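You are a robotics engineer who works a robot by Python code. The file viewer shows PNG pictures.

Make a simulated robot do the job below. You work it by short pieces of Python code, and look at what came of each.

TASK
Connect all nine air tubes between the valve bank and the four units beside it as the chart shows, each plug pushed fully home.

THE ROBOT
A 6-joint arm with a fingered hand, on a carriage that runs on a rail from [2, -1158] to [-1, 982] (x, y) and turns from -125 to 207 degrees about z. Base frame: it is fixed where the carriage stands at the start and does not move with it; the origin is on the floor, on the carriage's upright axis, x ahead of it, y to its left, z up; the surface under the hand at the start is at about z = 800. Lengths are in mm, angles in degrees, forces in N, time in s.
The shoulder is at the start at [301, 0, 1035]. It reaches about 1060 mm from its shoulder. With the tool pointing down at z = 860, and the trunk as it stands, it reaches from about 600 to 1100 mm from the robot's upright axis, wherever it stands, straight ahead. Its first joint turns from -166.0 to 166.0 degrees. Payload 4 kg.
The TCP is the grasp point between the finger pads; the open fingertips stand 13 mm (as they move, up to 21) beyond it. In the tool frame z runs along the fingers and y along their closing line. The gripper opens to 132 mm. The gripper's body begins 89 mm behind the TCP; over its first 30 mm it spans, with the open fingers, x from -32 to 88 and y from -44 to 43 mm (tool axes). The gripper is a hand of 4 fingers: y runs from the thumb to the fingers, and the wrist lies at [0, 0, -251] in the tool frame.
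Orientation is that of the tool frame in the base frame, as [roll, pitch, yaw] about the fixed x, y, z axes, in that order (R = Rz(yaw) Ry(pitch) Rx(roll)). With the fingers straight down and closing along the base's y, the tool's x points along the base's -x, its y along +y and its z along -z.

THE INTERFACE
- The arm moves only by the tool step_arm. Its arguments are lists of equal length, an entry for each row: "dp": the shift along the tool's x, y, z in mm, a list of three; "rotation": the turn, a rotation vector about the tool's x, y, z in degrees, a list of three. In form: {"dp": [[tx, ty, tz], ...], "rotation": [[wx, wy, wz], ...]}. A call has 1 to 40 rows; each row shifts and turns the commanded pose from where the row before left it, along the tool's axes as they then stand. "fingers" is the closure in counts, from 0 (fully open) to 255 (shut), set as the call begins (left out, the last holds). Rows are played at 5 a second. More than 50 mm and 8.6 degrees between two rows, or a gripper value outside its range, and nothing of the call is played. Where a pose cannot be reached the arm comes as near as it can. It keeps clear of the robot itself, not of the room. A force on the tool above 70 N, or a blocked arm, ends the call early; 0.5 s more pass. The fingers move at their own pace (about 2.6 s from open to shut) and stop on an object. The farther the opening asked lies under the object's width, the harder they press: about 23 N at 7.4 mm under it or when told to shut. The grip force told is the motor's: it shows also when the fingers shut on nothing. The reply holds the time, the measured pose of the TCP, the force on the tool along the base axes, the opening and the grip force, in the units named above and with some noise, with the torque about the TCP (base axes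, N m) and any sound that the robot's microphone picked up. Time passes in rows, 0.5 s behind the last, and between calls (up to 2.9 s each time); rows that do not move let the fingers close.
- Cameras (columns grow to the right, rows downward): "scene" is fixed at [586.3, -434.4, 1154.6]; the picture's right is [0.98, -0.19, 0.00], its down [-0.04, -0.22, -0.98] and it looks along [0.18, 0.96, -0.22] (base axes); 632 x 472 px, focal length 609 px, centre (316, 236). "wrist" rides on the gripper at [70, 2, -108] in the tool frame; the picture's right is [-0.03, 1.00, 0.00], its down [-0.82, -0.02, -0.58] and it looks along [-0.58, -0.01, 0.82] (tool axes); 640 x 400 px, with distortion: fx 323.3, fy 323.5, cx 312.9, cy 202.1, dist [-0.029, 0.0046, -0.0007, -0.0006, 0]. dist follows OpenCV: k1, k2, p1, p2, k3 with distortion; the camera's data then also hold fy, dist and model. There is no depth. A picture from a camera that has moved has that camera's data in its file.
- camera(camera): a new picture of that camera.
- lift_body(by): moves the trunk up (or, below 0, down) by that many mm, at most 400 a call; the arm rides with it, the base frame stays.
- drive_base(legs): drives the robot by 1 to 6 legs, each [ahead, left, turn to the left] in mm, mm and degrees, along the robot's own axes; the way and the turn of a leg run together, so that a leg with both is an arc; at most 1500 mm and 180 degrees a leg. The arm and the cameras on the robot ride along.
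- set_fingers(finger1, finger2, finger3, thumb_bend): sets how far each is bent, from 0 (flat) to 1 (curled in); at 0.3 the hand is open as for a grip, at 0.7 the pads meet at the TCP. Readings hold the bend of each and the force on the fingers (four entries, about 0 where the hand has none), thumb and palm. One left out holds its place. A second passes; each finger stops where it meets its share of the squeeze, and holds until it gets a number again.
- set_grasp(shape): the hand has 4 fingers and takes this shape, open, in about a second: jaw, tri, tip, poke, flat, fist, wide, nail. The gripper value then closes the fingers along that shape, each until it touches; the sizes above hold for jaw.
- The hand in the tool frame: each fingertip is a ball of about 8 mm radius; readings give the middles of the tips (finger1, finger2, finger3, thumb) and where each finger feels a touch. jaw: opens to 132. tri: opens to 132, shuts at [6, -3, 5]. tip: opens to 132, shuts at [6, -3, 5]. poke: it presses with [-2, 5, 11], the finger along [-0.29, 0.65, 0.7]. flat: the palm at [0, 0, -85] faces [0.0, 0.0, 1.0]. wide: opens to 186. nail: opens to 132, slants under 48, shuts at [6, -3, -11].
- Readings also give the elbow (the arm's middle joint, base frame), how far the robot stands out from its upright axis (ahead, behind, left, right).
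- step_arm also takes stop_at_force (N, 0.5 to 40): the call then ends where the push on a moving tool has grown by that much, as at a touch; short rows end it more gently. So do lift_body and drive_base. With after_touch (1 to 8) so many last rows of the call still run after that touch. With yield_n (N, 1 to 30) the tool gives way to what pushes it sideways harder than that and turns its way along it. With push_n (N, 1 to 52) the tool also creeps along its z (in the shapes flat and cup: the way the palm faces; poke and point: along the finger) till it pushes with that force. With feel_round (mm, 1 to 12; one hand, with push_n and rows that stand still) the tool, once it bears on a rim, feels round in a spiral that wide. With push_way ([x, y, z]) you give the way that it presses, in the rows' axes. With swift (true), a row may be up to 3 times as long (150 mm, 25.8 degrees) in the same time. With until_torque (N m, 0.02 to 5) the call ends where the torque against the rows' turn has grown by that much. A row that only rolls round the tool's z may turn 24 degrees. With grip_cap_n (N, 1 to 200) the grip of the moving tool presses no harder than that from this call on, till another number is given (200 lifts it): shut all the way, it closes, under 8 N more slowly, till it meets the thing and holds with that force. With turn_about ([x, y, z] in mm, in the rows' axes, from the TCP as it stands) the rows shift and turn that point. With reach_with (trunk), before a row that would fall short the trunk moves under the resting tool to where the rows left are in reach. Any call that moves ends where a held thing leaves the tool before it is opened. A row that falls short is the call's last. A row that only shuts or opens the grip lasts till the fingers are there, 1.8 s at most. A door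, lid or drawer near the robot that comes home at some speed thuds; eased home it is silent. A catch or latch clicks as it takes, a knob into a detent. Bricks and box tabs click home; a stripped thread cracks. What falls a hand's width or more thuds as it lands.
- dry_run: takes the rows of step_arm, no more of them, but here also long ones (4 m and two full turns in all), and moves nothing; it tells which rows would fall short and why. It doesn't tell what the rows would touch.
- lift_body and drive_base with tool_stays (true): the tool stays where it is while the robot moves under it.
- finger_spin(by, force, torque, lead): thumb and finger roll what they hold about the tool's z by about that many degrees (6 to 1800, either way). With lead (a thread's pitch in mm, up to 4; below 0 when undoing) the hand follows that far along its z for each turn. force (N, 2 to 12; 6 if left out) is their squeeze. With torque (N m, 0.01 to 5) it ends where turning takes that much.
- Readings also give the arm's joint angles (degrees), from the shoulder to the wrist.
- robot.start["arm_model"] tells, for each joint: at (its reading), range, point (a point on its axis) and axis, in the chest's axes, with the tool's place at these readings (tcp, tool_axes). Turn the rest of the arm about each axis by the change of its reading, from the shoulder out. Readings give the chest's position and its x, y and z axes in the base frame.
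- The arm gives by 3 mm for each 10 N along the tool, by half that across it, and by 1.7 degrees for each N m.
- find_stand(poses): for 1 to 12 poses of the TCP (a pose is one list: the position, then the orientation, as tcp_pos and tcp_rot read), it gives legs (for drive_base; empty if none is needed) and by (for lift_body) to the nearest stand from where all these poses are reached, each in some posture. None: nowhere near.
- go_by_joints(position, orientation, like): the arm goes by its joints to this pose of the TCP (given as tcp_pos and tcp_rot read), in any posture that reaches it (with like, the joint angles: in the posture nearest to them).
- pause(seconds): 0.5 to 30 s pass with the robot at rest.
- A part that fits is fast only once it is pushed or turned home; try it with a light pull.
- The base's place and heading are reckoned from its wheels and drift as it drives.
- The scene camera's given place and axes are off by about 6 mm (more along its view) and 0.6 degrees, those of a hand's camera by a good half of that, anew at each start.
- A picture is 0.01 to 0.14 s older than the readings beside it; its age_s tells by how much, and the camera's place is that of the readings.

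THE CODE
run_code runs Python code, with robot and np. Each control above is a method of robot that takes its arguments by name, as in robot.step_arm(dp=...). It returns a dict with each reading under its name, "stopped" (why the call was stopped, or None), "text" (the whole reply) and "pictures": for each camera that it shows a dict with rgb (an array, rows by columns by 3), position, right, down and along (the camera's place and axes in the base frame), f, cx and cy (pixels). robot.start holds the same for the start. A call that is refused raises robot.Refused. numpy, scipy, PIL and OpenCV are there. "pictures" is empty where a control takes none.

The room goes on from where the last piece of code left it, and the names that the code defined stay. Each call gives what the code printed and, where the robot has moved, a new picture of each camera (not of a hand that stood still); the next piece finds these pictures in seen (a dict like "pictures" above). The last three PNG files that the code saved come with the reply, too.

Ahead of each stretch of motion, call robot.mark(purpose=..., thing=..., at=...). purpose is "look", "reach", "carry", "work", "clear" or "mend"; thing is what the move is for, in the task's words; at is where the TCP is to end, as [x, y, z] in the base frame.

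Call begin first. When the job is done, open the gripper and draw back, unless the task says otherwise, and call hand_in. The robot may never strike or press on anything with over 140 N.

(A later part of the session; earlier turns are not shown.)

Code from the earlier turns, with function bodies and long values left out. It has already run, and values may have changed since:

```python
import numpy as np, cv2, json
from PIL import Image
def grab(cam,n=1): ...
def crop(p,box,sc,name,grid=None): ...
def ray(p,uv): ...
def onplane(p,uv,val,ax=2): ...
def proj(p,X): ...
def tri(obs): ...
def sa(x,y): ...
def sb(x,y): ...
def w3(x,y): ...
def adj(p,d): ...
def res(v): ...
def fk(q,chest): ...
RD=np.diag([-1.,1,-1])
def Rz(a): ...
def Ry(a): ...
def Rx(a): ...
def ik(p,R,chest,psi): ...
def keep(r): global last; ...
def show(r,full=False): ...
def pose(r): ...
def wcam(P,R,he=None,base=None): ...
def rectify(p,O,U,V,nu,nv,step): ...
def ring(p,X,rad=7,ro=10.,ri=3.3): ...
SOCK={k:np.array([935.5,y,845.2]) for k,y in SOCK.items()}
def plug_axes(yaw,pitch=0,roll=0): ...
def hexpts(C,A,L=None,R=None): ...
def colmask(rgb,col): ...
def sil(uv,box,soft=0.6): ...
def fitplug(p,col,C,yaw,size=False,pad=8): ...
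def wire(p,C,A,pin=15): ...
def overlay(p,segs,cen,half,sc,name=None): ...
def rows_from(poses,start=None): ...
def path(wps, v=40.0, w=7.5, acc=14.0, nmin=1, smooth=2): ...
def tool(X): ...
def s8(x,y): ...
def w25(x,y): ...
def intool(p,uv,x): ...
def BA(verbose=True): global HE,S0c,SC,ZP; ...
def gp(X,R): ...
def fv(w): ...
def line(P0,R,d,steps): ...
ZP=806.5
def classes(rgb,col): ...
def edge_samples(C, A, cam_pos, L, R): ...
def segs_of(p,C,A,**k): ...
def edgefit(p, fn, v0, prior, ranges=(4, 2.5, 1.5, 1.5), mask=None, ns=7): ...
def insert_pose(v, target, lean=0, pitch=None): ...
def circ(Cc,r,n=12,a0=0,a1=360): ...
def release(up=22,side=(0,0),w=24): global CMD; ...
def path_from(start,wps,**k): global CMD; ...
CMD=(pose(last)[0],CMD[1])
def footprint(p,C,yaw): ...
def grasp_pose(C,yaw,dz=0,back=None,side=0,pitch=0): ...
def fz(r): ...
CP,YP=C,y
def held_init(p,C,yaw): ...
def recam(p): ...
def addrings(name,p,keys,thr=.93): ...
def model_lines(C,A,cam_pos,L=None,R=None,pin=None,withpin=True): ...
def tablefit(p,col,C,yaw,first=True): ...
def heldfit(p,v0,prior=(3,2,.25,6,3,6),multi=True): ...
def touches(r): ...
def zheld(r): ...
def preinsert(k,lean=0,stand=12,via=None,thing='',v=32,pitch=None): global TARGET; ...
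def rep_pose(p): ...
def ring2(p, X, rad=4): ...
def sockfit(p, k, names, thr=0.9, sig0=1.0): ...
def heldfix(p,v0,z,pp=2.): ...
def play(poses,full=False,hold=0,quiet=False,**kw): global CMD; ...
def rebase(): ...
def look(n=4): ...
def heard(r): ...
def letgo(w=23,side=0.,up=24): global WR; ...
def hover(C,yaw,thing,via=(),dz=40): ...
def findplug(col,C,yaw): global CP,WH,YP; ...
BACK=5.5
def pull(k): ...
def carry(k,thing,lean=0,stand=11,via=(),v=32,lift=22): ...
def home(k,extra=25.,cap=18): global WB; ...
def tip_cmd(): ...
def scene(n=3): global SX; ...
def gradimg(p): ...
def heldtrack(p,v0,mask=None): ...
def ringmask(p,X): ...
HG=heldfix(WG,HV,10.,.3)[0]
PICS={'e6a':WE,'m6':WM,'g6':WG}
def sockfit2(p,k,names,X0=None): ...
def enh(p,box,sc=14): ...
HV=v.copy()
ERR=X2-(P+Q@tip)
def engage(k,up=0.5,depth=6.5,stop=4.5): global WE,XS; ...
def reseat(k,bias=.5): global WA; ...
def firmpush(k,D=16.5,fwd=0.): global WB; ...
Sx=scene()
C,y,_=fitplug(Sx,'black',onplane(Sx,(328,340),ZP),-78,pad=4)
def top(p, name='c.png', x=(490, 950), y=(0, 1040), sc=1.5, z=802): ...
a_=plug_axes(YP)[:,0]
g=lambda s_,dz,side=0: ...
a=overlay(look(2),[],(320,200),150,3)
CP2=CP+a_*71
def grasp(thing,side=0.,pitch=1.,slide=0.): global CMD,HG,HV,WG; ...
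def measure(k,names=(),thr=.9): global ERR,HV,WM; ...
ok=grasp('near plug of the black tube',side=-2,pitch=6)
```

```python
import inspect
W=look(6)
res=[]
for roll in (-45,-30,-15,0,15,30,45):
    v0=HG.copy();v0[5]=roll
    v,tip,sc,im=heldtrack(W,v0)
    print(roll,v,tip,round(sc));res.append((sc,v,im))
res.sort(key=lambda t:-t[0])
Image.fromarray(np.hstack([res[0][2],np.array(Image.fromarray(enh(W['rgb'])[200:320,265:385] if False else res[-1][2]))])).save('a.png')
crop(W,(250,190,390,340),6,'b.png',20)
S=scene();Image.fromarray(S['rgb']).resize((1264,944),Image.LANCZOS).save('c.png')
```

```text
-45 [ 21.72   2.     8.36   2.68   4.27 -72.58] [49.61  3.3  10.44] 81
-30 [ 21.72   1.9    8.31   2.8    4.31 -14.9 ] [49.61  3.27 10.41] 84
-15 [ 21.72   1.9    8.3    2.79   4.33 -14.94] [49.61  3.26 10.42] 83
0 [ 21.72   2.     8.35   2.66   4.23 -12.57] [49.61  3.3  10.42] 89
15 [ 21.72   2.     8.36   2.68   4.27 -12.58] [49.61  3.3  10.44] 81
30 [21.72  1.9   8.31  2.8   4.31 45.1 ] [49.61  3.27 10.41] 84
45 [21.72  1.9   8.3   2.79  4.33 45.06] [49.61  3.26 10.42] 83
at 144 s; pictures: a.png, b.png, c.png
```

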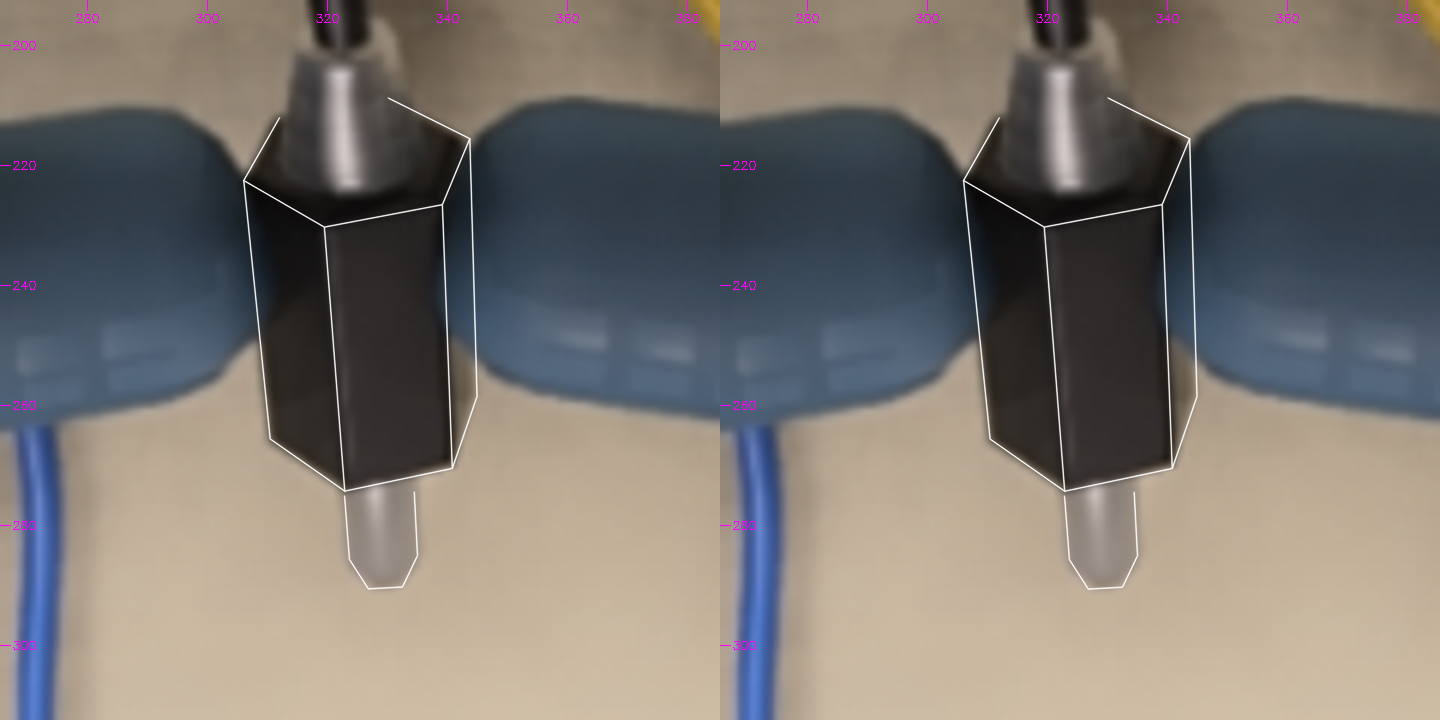

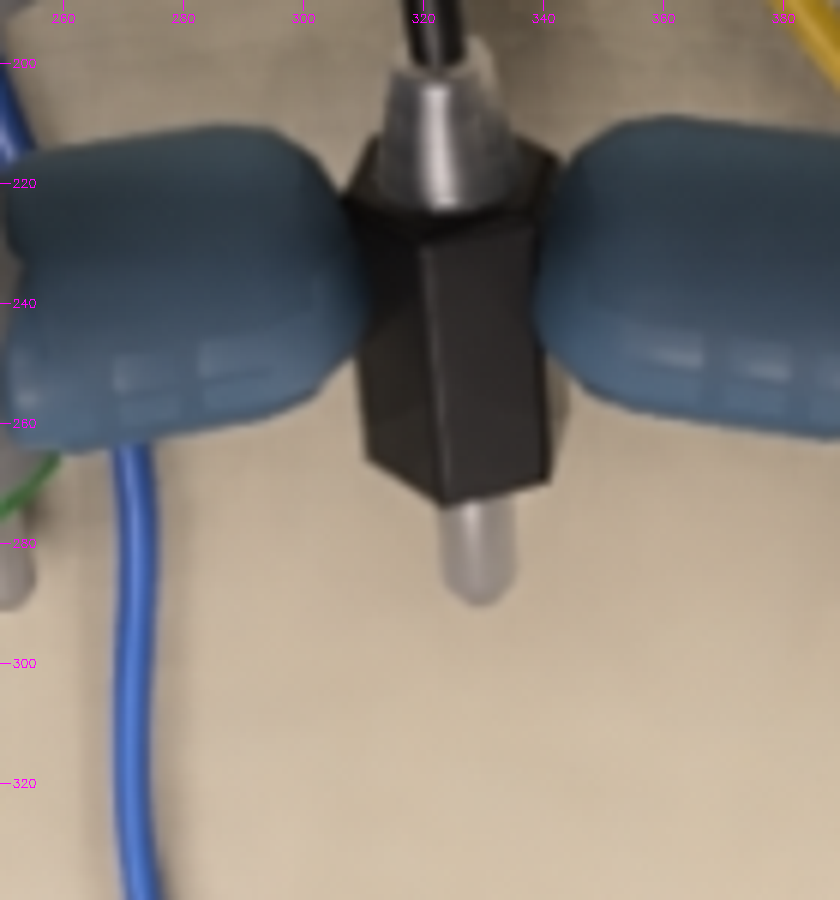

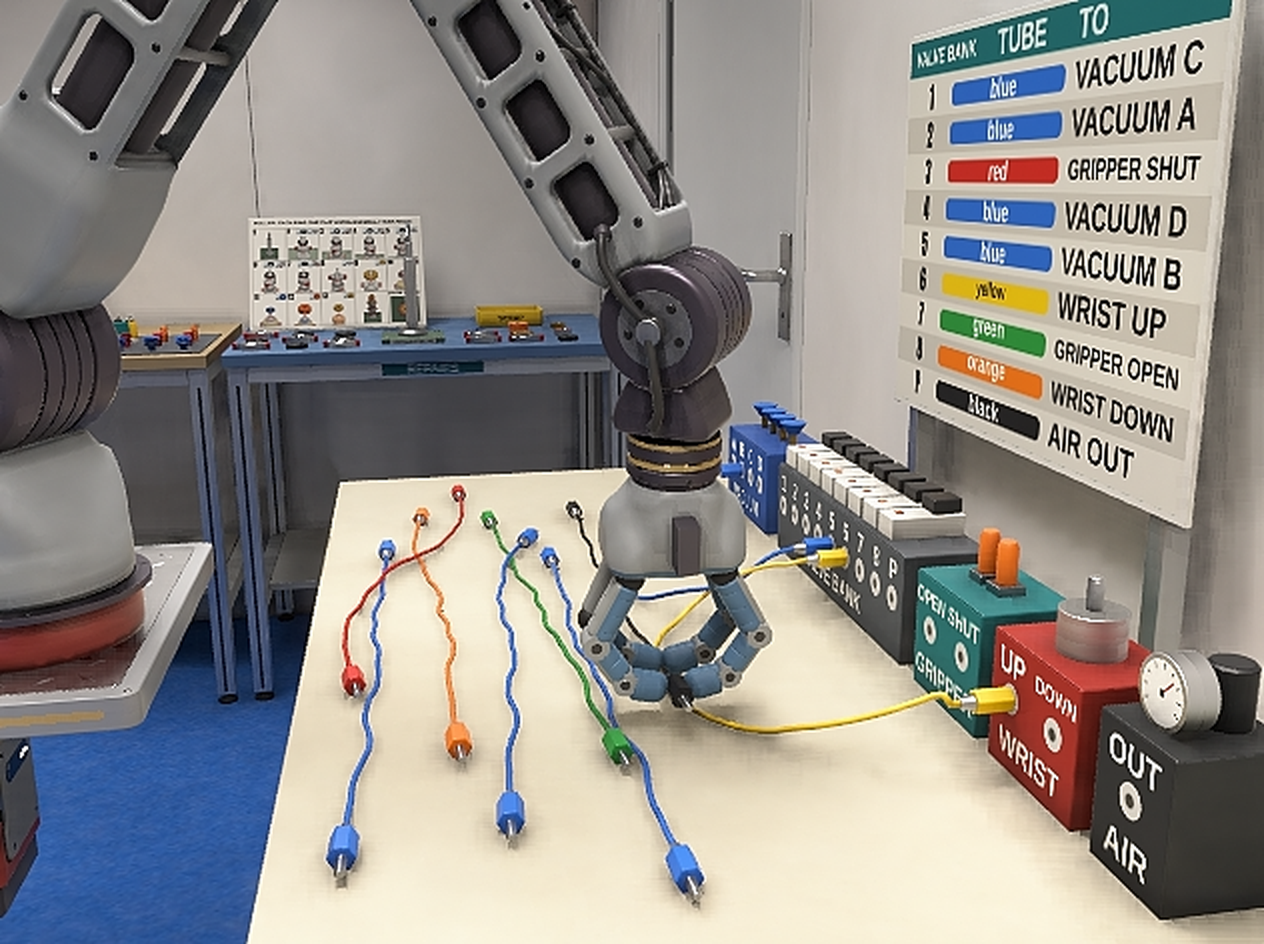

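```python
HV=res[0][1].copy();HG=HV.copy()
def carry2(k,thing,lean=0,stand=12,via=(),v=32):
    Pt,Rt=insert_pose(HV,SOCK[k]+[-stand,0,0],lean=lean)
    robot.mark(purpose='carry',thing=thing,at=Pt.round().tolist())
    wps=(via(Pt,Rt) if callable(via) else list(via))+[(Pt+[-20,0,8],Rt),(Pt,Rt)]
    return play(path(wps,v=v,acc=13))
r=carry2('OUT','black tube plug to AIR OUT',stand=13,via=lambda Pt,Rt:[(np.array([760,250,850.]),Rz(-80)@Ry(5)@RD),(np.array([800,140,866.]),Rz(-35)@Ry(4)@RD)])
measure('OUT',['DOWN'])
```

```text
t 147.2 pos [870.6, 70.6, 839.1] rot [-179.8, -4.2, 177.3] F [0.3, -0.2, -0.6] w 2.5 gf 4.6 stop None
    ['touch: [-, [-18.9, 8.0, -9.7], [-17.7, -6.0, -10.0], -]']
    rows 16 err [ 1.38 -0.85 -0.42] [-0.   -0.03 -0.03]
held [ 21.72   1.85   8.23   3.38   4.14 -11.17] q 67 touch z 9.8 | tip [920.07  72.09 845.88] axis yaw/pitch [ 0.7 -0.1] | socket [933.24  72.9  846.46] [('OUT', 0.96)] d [0.35 0.45 0.41] [ 0.32  0.01 -0.19  0.    9.78]
to go [13.17  0.81  0.58]
at 147 s; pictures: scene, wrist, a.png
```

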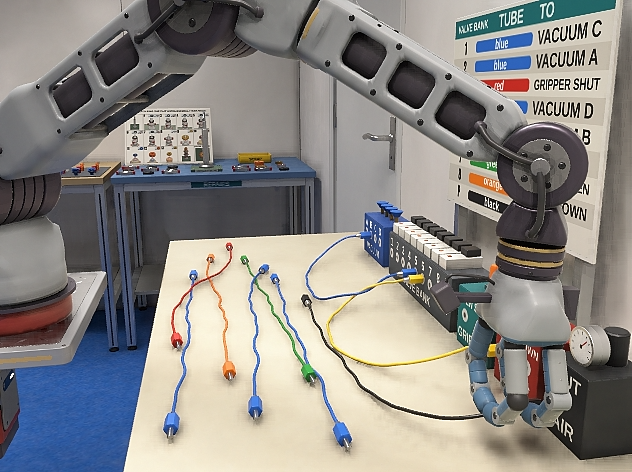

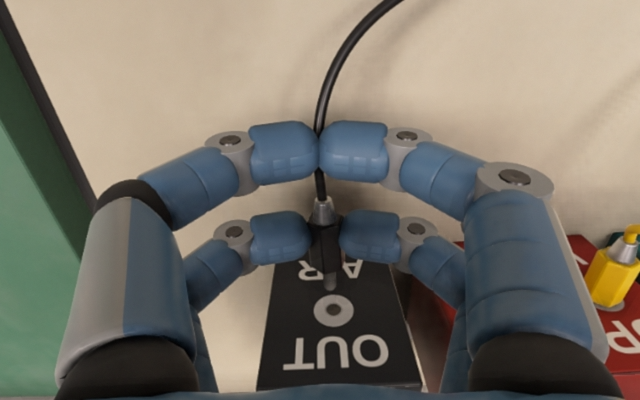

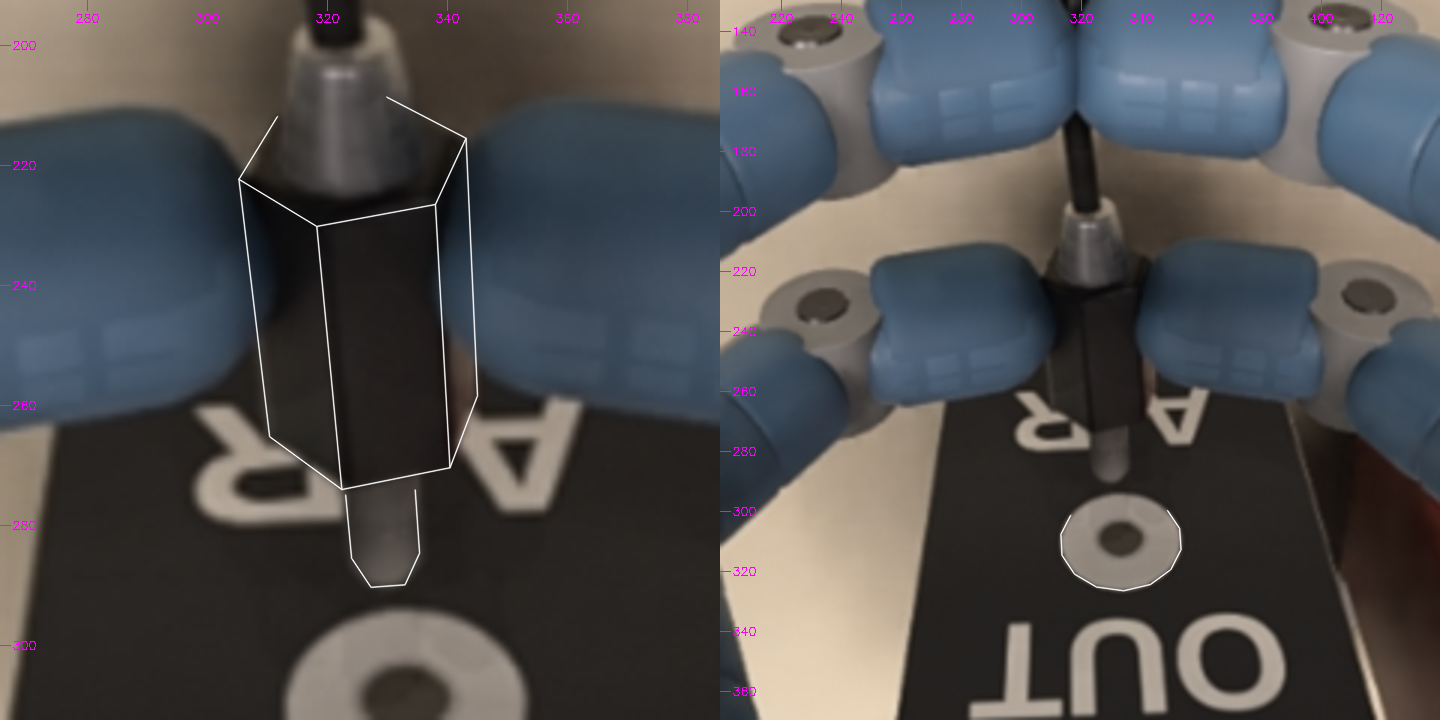

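```python
d=engage('OUT',up=.4)
```

```text
t 149.6 pos [888.8, 73.1, 840.2] rot [-179.9, -4.1, 177.3] F [-3.6, -1.2, 0.4] w 2.5 gf 4.7 stop None
    ['touch: [-, [-19.4, 8.3, -10.0], [-18.7, -6.3, -9.8], -]']
   bend [0.75, 0.72, 0.73, 0.61] ff [0.0, 2.8, 3.6, 0.0, 0.0, 0.0] tips [[18.1, 6.4, -10.2], [-18.2, 13.8, -12.3], [-18.1, -11.9, -11.3], [18.9, -8.1, -10.4]] q [33.9, 57.2, 0.0, 60.6, -2.5, 65.5, -119.9] M [-0.02, -0.01, 0.0]
    rows 11 err [-0.44  1.06 -0.2 ] [ 0.09 -0.13 -0.04]
depth 5.0
at 150 s; pictures: scene, wrist, a.png
```

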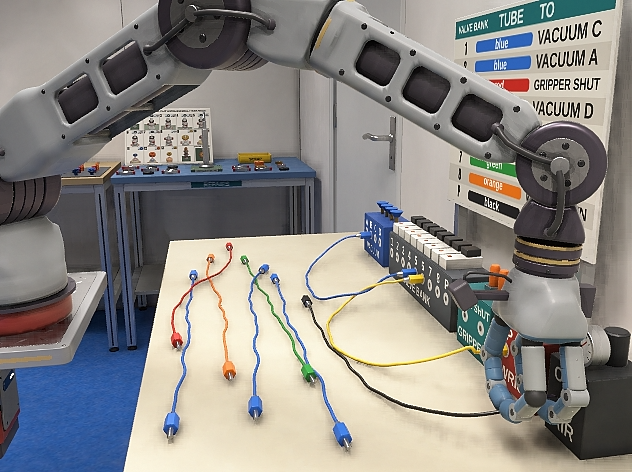

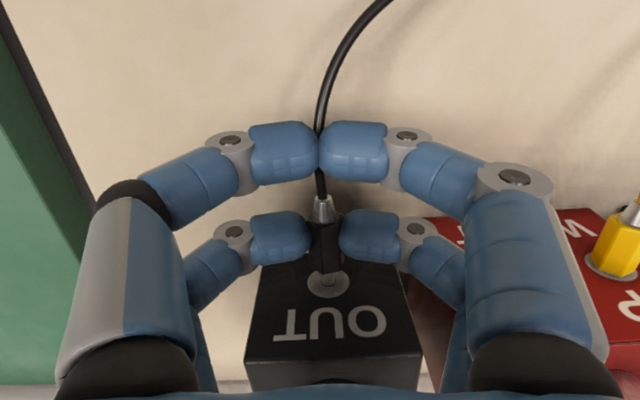

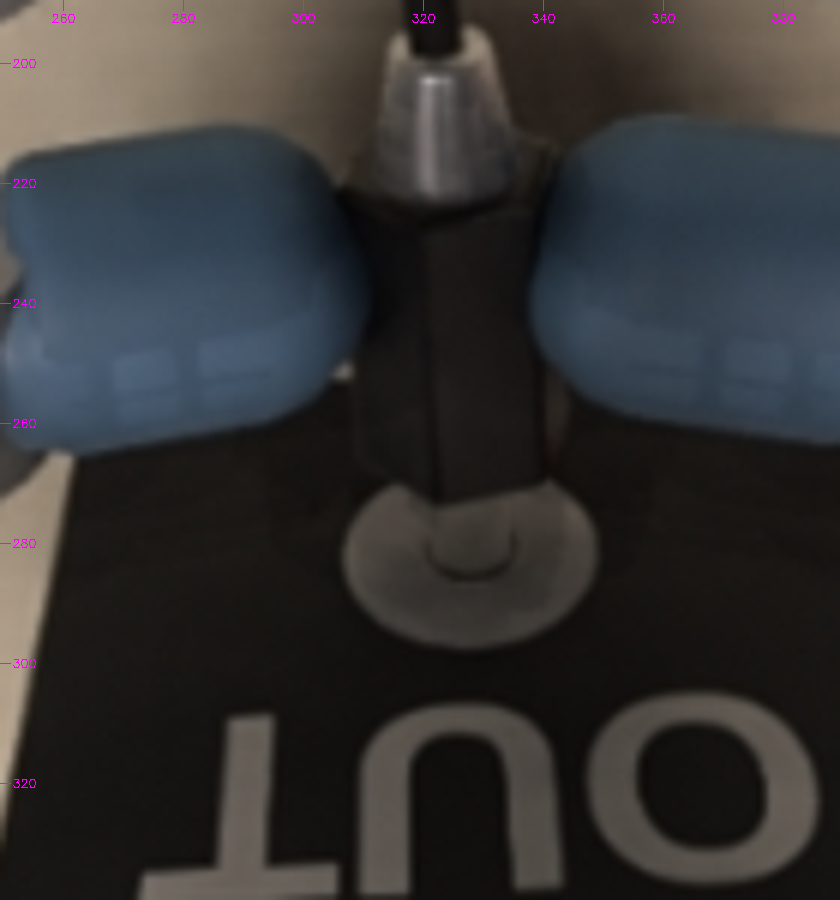

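```python
def more(mm=1.6):
    P0,Rc=CMD
    r=play([(P0+[mm,0,0],Rc)],hold=1)
    d=CMD[0][0]-XS+min(0,r['force'][0])/2.4
    print('depth',round(d,1));return d
d=more()
if d>5.2: reseat('OUT')
```

```text
t 150.2 pos [891.1, 72.1, 839.9] rot [-179.8, -4.1, 177.3] F [-3.5, 0.5, 0.2] w 2.5 gf 5.2 stop None
    ['touch: [-, [-18.9, 8.3, -10.6], [-18.6, -6.3, -10.6], -]']
    rows 2 err [ 0.26  0.06 -0.5 ] [-0.01 -0.13 -0.03]
depth 6.6
t 151.0 pos [888.3, 74.8, 835.6] rot [-179.9, 0.2, 180.0] F [-0.6, 0.1, 0.0] w 17.5 gf 0.0 stop None
    rows 2 err [1.32 1.71 0.15] [-0.1 -0.2 -0. ]
at 151 s; pictures: scene, wrist, b.png
```

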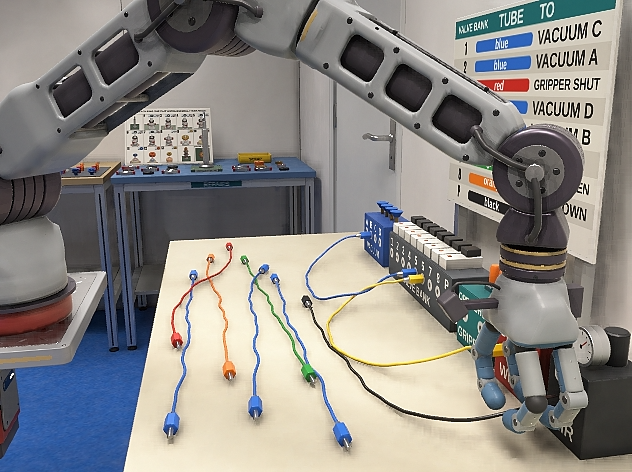

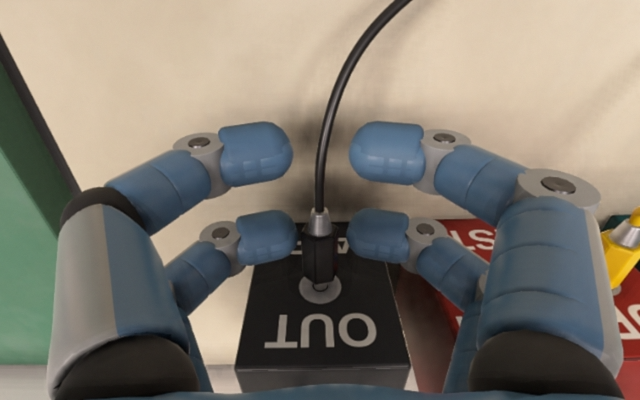

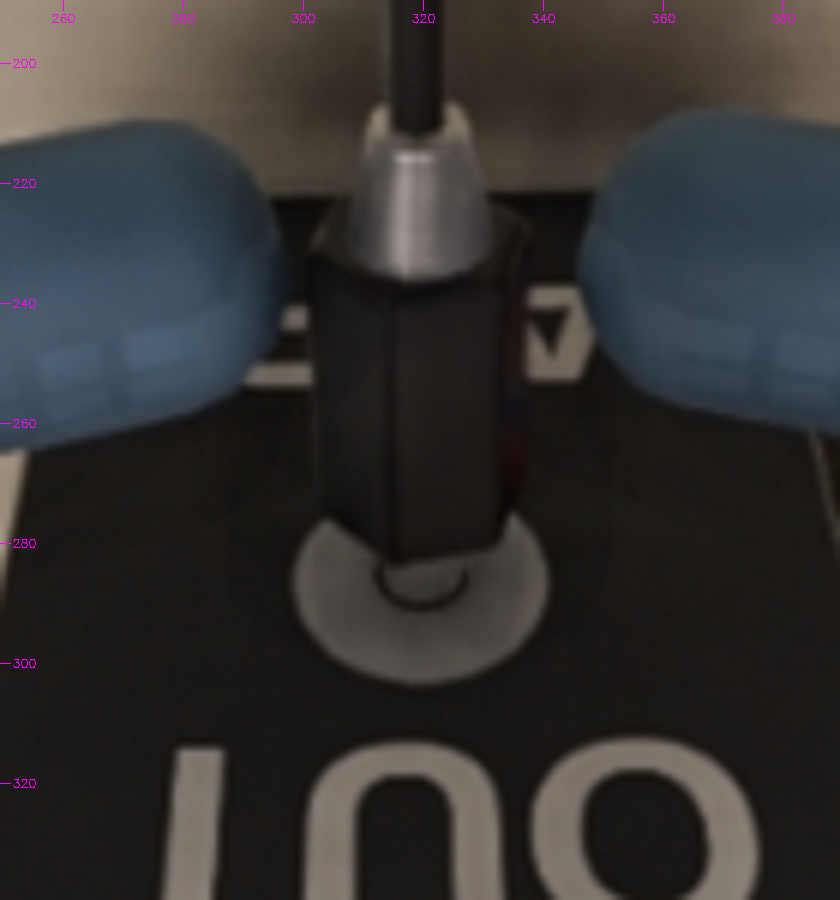

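```python
ok=firmpush('OUT',D=15.5,fwd=2.6);print(ok)
if ok: print(pull('OUT'))
```

```text
t 151.7 pos [890.9, 73.2, 835.6] rot [-179.9, 0.2, 180.0] F [-0.8, -0.6, 0.4] w 9.5 gf 0.0 stop None
    ['touch: [-, [-17.9, 7.7, -8.1], [-17.6, -8.0, -12.2], -]']
   bend [0.73, 0.71, 0.72, 0.59] ff [0.0, 1.3, 1.3, 0.0, 0.1, 0.0] tips [[17.2, 10.4, -11.3], [-18.2, 14.1, -10.2], [-17.9, -13.5, -9.8], [18.8, -10.9, -10.9]] q [34.7, 55.2, 0.0, 65.3, 0.2, 59.3, -124.4] M [0.01, -0.02, -0.02]
    rows 1 err [ 0.99 -0.32  0.11] [-0.1 -0.2 -0. ]
t 153.7 pos [901.3, 73.1, 834.4] rot [179.9, 0.2, 179.7] F [-12.5, 1.9, 0.0] w 0.5 gf 17.7 stop None
    ['touch: [-, [-18.0, 6.7, -10.5], [-17.2, -6.4, -13.7], -]', 'heard: snap']
   bend [0.75, 0.73, 0.73, 0.62] ff [0.0, 15.0, 14.8, 0.1, 0.0, 0.1] tips [[17.8, 5.4, -9.7], [-18.4, 12.1, -11.7], [-17.6, -11.9, -12.5], [17.8, -6.8, -10.3]] q [34.2, 57.0, 0.0, 62.1, 0.2, 60.9, -123.8] M [0.02, -0.12, 0.02]
    rows 8 err [-4.11 -0.42 -1.09] [ 0.1 -0.2 -0.3]
True
t 154.6 pos [901.2, 71.6, 835.0] rot [-180.0, 0.2, 179.8] F [7.2, -1.4, -0.6] w 0.4 gf 18.1 stop None
    ['mean force: [6.26, -1.79, 0.01]', 'touch: [-, [-18.6, 6.7, -10.9], [-18.0, -7.6, -13.1], -]']
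    rows 4 err [ 3.51 -1.92 -0.49] [-0.  -0.2 -0.2]
7.2
at 155 s; pictures: scene, wrist, a.png
```

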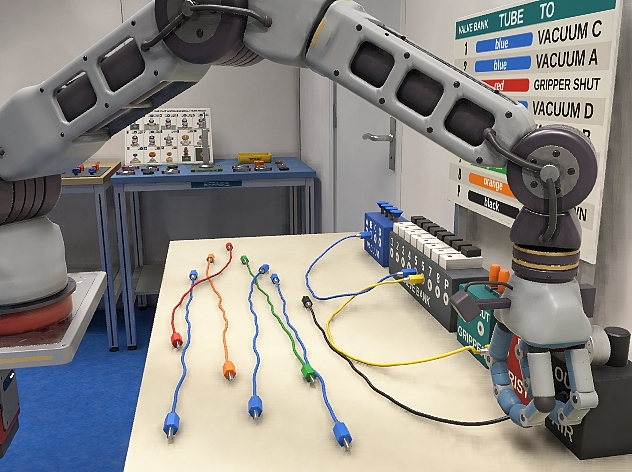

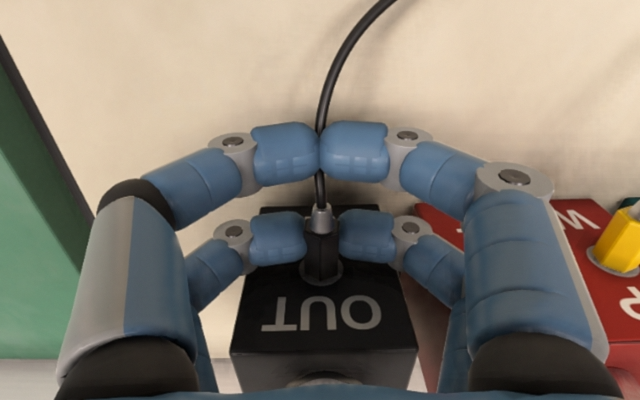

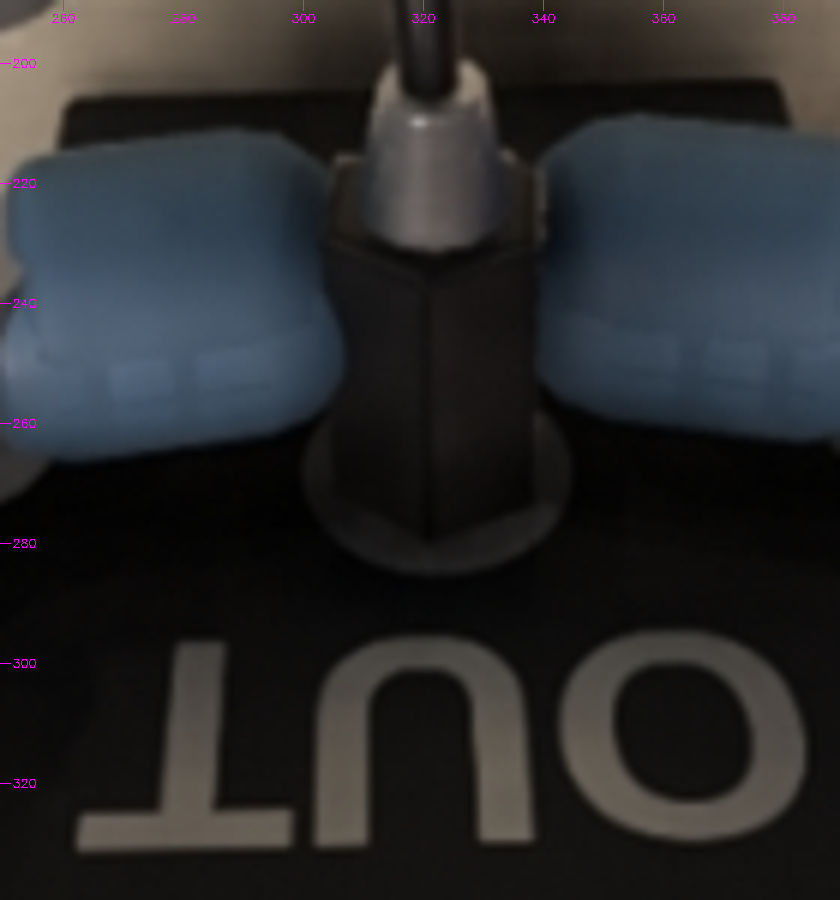

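```python
S=scene()
try:
    print(fitplug(S,'blue',np.array([707,667,ZP]),90)[:2])
    print(fitplug(S,'black',np.array([735,545,ZP]),95)[:2])
except Exception as e: print('fit',e)
top(S)
```

```text
(array([706.71, 666.39, 806.4 ]), np.float64(91.24204646760883))
(array([744.1 , 522.35, 806.4 ]), np.float64(90.3889667537783))
at 155 s; pictures: c.png
```

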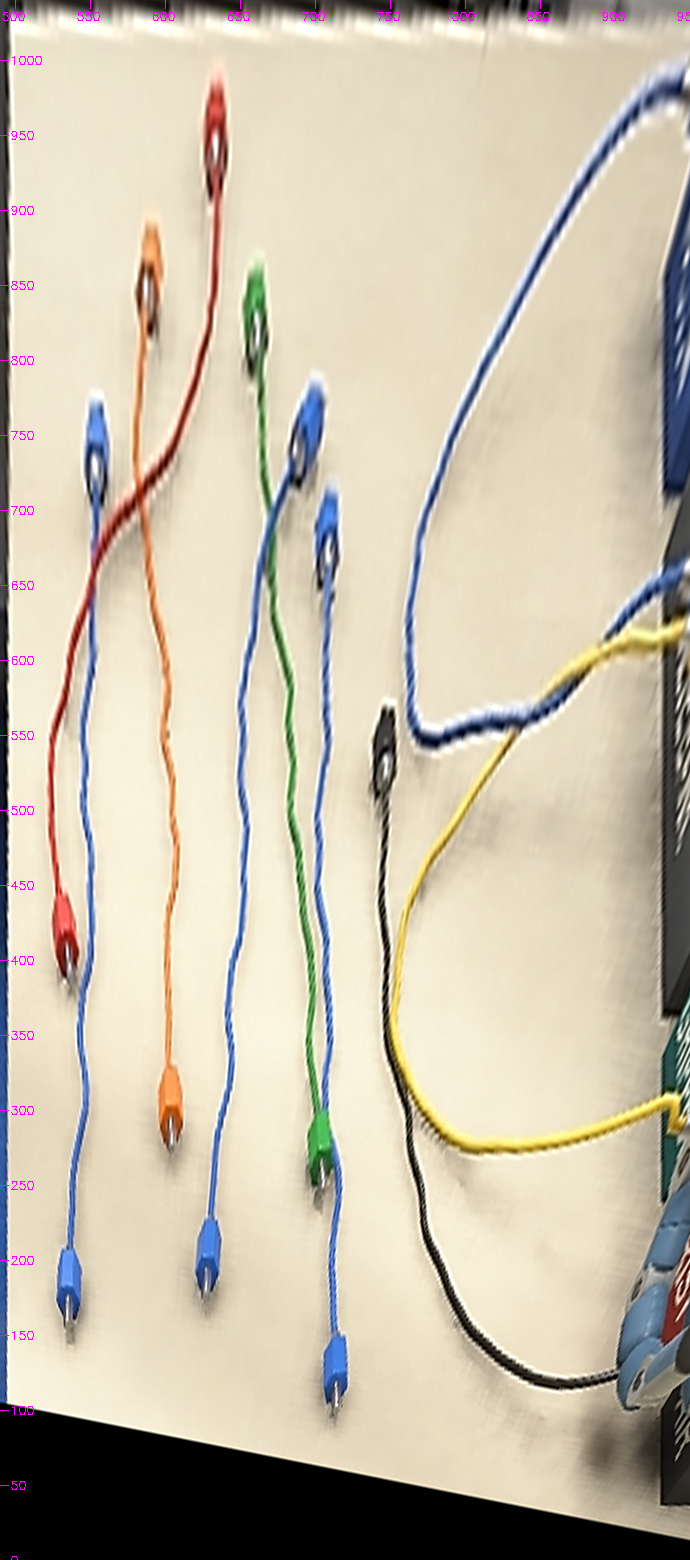

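```python
im=letgo();Image.fromarray(np.array(im)).save('a.png')
C=np.array([706.7,666.4,ZP])
hover(C,91,'blue tube plug for port 4',via=[(np.array([850,130,895.]),Rz(8)@RD),(np.array([730,560,880.]),Rz(80)@RD)])
Image.fromarray(findplug('blue',C,91)).save('b.png');print(CP,YP)
```

```text
t 155.8 pos [890.9, 73.2, 858.3] rot [180.0, 0.2, 180.0] F [0.1, 0.5, -0.1] w 24.5 gf 0.0 stop None
    rows 4 err [ 0.21 -0.32 -1.19] [ 0.  -0.2 -0. ]
t 159.8 pos [707.6, 642.7, 839.6] rot [-179.7, 0.0, -88.9] F [-0.4, -0.5, 0.1] w 24.5 gf 0.0 stop None
    rows 18 err [ 0.34 -0.11  2.6 ] [ 0.01 -0.3   0.1 ]
plug [707.42 664.69 806.4 ] 91.2 q 77
[707.42 664.69 806.4 ] 91.16414011709875
at 160 s; pictures: scene, wrist, a.png, b.png
```

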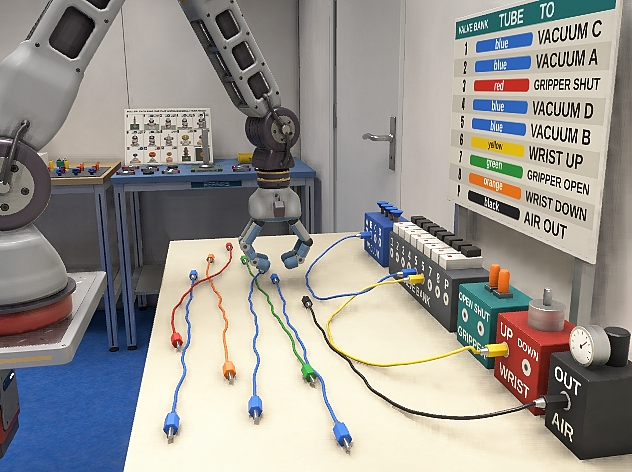

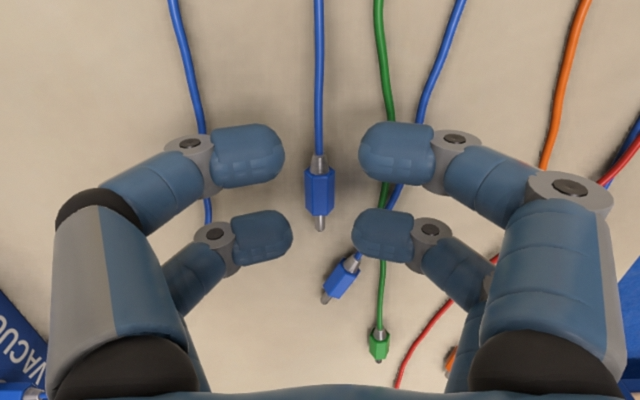

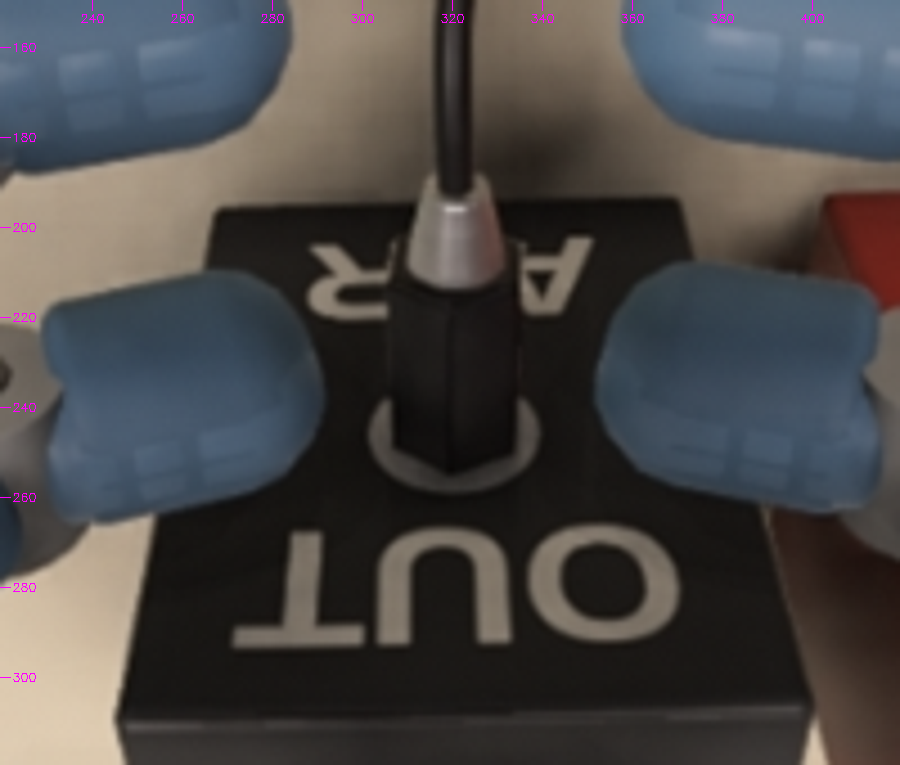

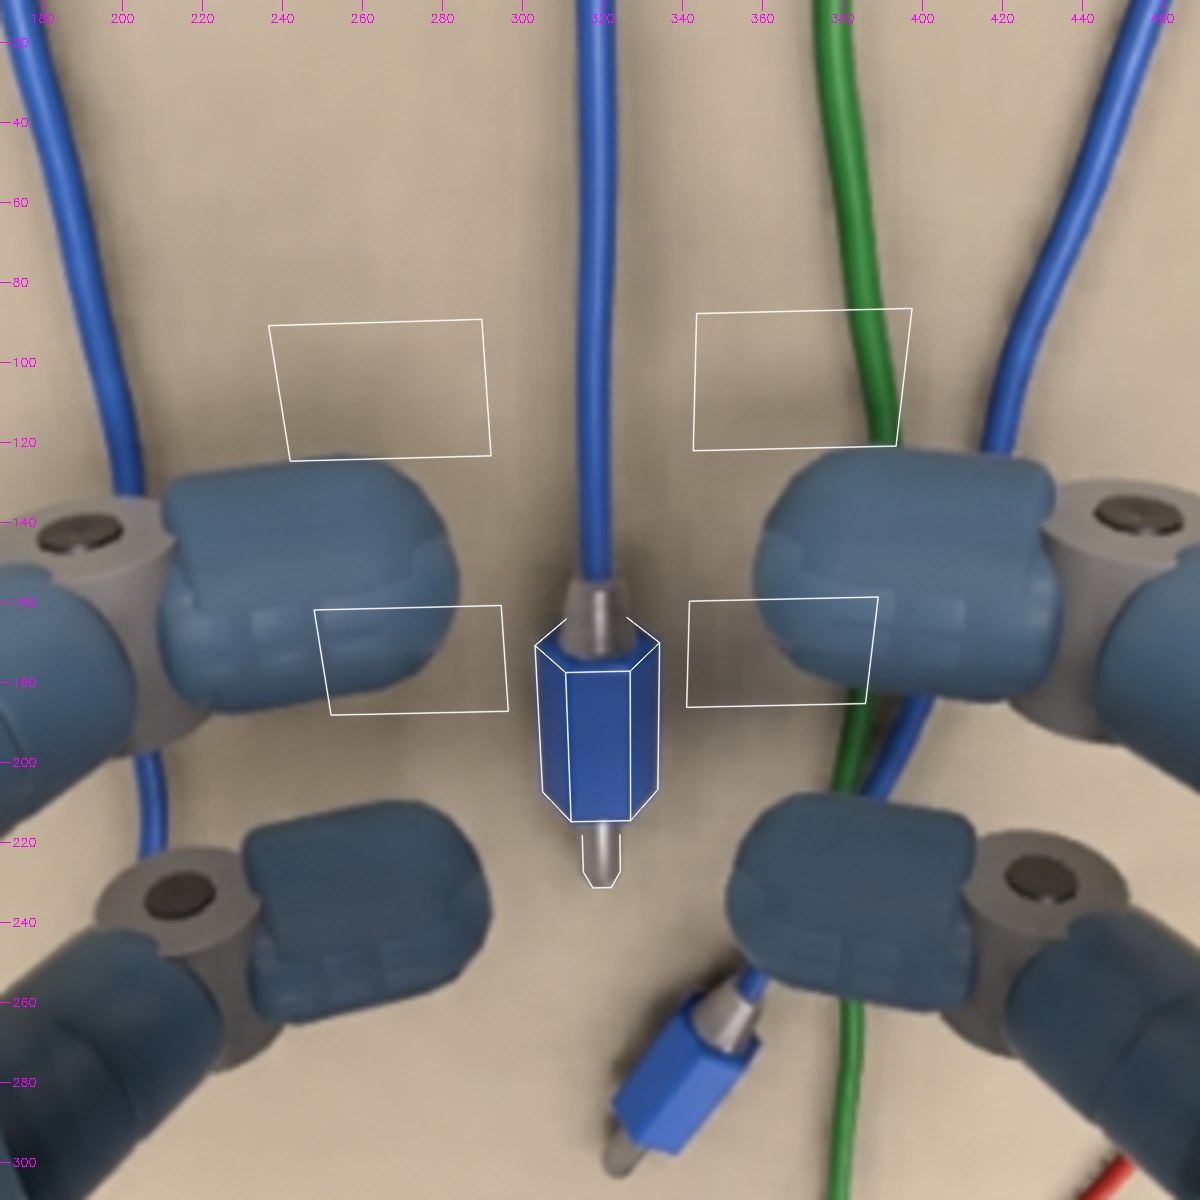

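```python
print(grasp('blue tube plug for port 4',pitch=2))
```

```text
t 161.5 pos [708.9, 640.8, 798.1] rot [-179.7, -1.7, -88.6] F [-0.7, -0.5, -0.2] w 24.5 gf 0.0 stop None
    ['mean force: [0.49, 0.0, -0.31]']
    rows 8 err [0.84 0.07 1.16] [ 0.31 -0.29  0.25]
t 162.2 pos [708.0, 640.6, 797.0] rot [-179.6, -1.6, -88.6] F [-0.6, -0.4, 4.0] w 24.7 gf 0.0 stop None
    ['mean force: [-0.17, 0.16, 1.51]', 'touch: [-, [-22.6, 16.4, -3.3], [-22.1, -15.4, -3.5], -]']
    rows 2 err [-0.27 -0.15 -0.23] [ 0.41 -0.39  0.25]
t 164.5 pos [708.1, 640.7, 796.7] rot [-179.6, -1.7, -88.6] F [-1.2, -0.1, 1.9] w 4.6 gf 4.7 stop None
    ['mean force: [0.05, -0.18, 2.54]', 'touch: [-, [-19.5, 8.4, -10.3], [-17.4, -9.2, -9.9], [16.0, -5.9, -3.0]]']
   bend [0.75, 0.72, 0.72, 0.61] ff [0.2, 3.9, 4.0, 0.0, 0.8, 0.0] tips [[17.7, 6.3, -10.0], [-17.6, 14.4, -11.3], [-18.3, -13.8, -11.1], [18.3, -9.0, -9.5]] q [-22.5, 31.2, 0.0, 125.2, -4.0, 23.9, -155.0] M [0.0, -0.02, -0.01]
    rows 6 err [-0.17 -0.05 -0.3 ] [ 0.31 -0.39  0.25]
held [23.54  0.06 10.18  1.75  1.91  2.33] 87 touch 10.100000000000001 -0.39999999999999947
True
at 165 s; pictures: scene, wrist, b.png
```

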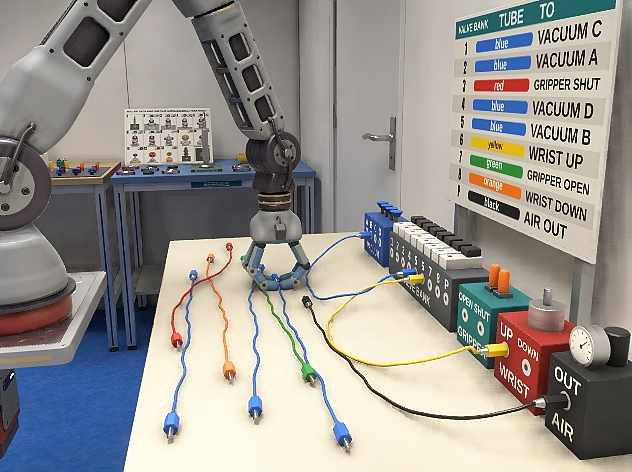

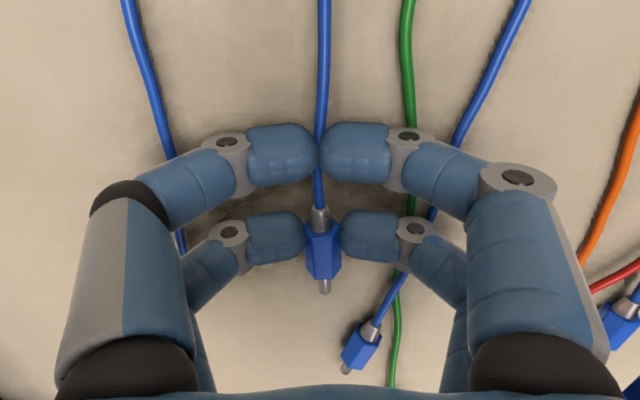

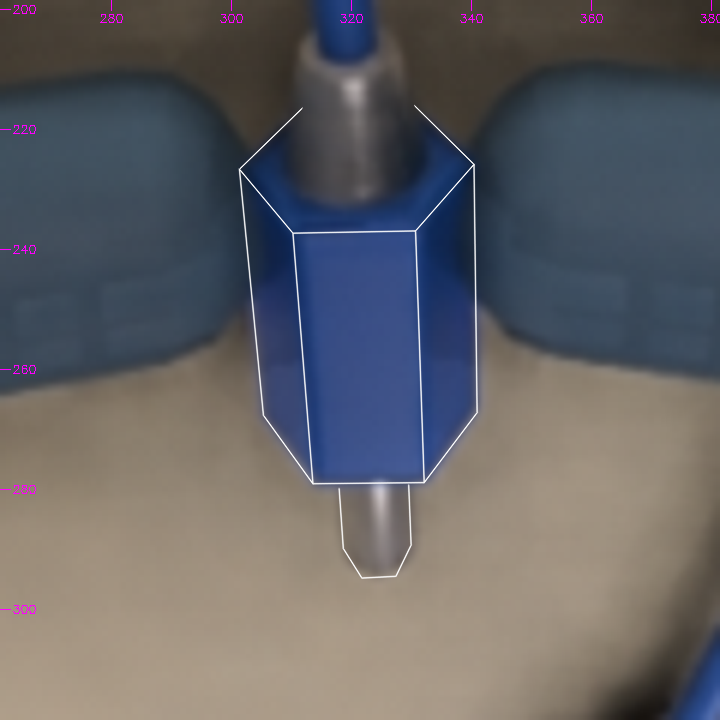

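```python
r=carry('4','blue tube plug to port 4',lean=-22,stand=13,via=lambda Pt,Rt:[(np.array([760,600,868.]),Rx(-8)@Rz(50)@RD),(Pt+[-50,4,22],Rx(-3)@Rz(8)@Rt)])
measure('4',['3','2'])
```

```text
t 168.5 pos [868.8, 552.7, 834.6] rot [-158.3, -1.1, 177.7] F [0.1, -0.6, -1.0] w 4.2 gf 5.2 stop None
    ['touch: [-, [-19.4, 8.7, -9.7], [-18.1, -8.3, -10.1], -]']
    rows 18 err [ 0.03 -0.56 -2.71] [ 0.35 -0.03  0.03]
held [23.55 -0.    9.6   1.83  1.74  3.09] q 68 touch z 9.9 | tip [920.56 555.39 844.41] axis yaw/pitch [ 0.  -0.2] | socket [933.59 556.48 846.54] [('4', 0.96), ('3', 0.96)] d [-0.07  0.3   0.27] [0.06 0.03 0.03 0.09 9.77]
to go [13.03  1.09  2.14]
at 168 s; pictures: scene, wrist, a.png
```

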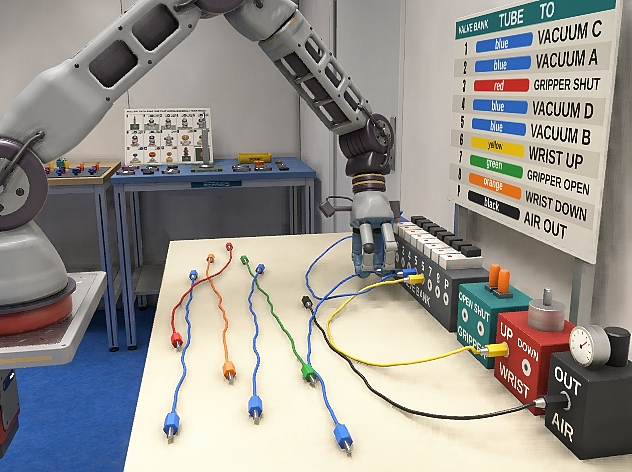

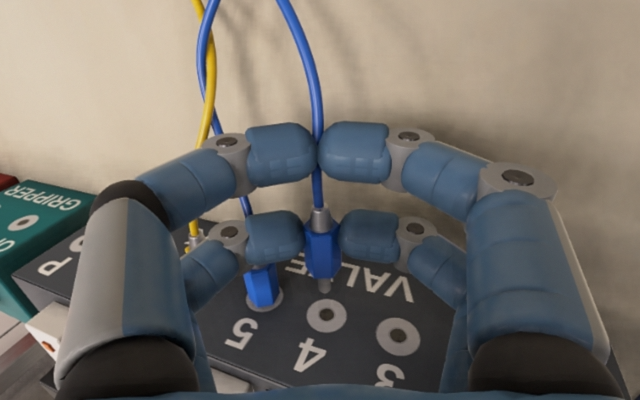

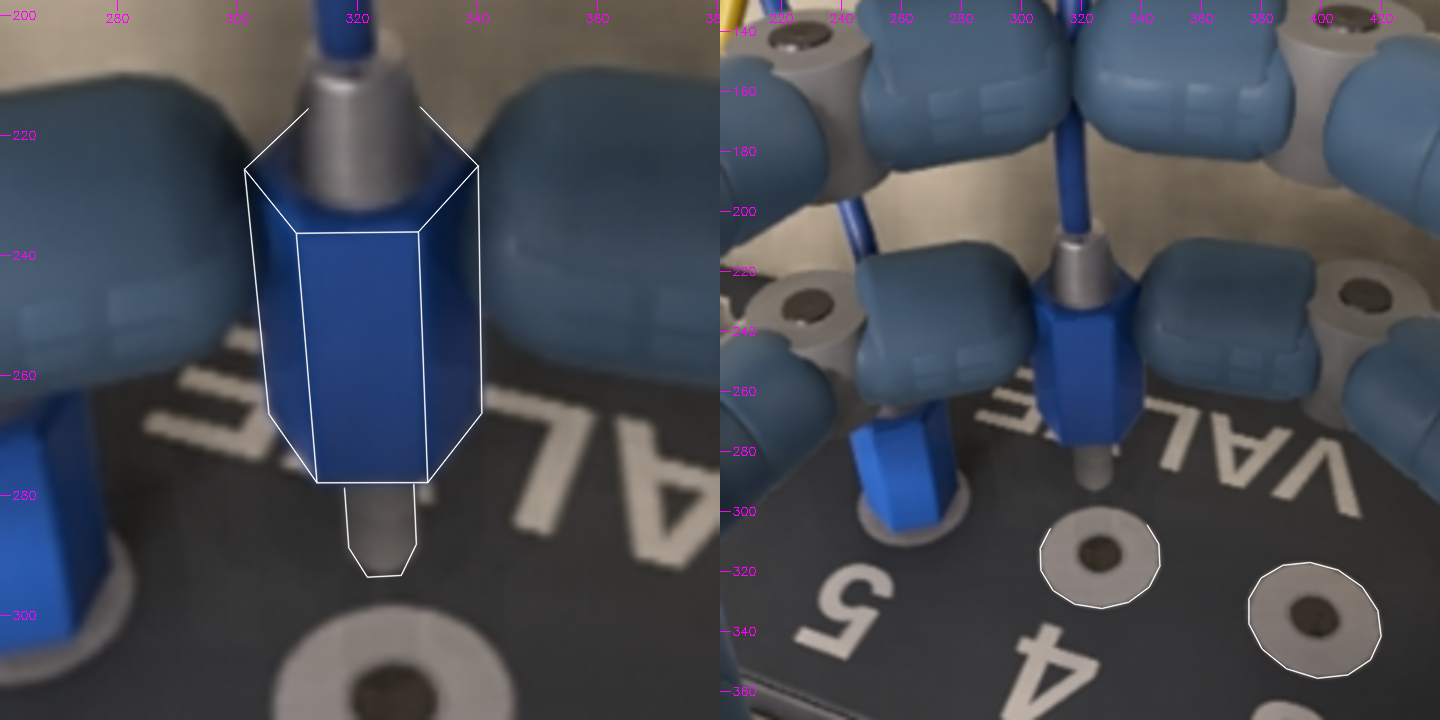

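```python
d=engage('4',up=.5,depth=7.5)
```

```text
t 171.4 pos [888.3, 554.1, 838.4] rot [-158.2, -0.9, 177.7] F [1.6, -0.6, -0.1] w 4.2 gf 5.5 stop stopped in row 12: the force on the tool changed by as much as was asked; the commanded pose now lies on the row's line, as far along as the tool got
    ['touch: [-, [-18.9, 8.2, -9.5], [-18.4, -7.9, -9.9], -]', "stopped in row 12: the force on the tool changed by as much as was asked; the commanded pose now lies on the row's line, as far along as the tool got"]
   bend [0.75, 0.72, 0.72, 0.61] ff [0.1, 3.3, 3.5, 0.0, 0.0, 0.1] tips [[17.7, 6.3, -10.0], [-17.6, 14.4, -11.3], [-18.3, -13.8, -11.1], [18.3, -9.0, -9.5]] q [-15.7, 44.4, 0.0, 90.6, -25.0, 55.6, -55.9] M [-0.02, -0.01, -0.03]
    rows 12 err [-1.01 -0.29 -0.83] [ 0.24 -0.22  0.03]
depth 6.5
at 171 s; pictures: scene, wrist, a.png
```

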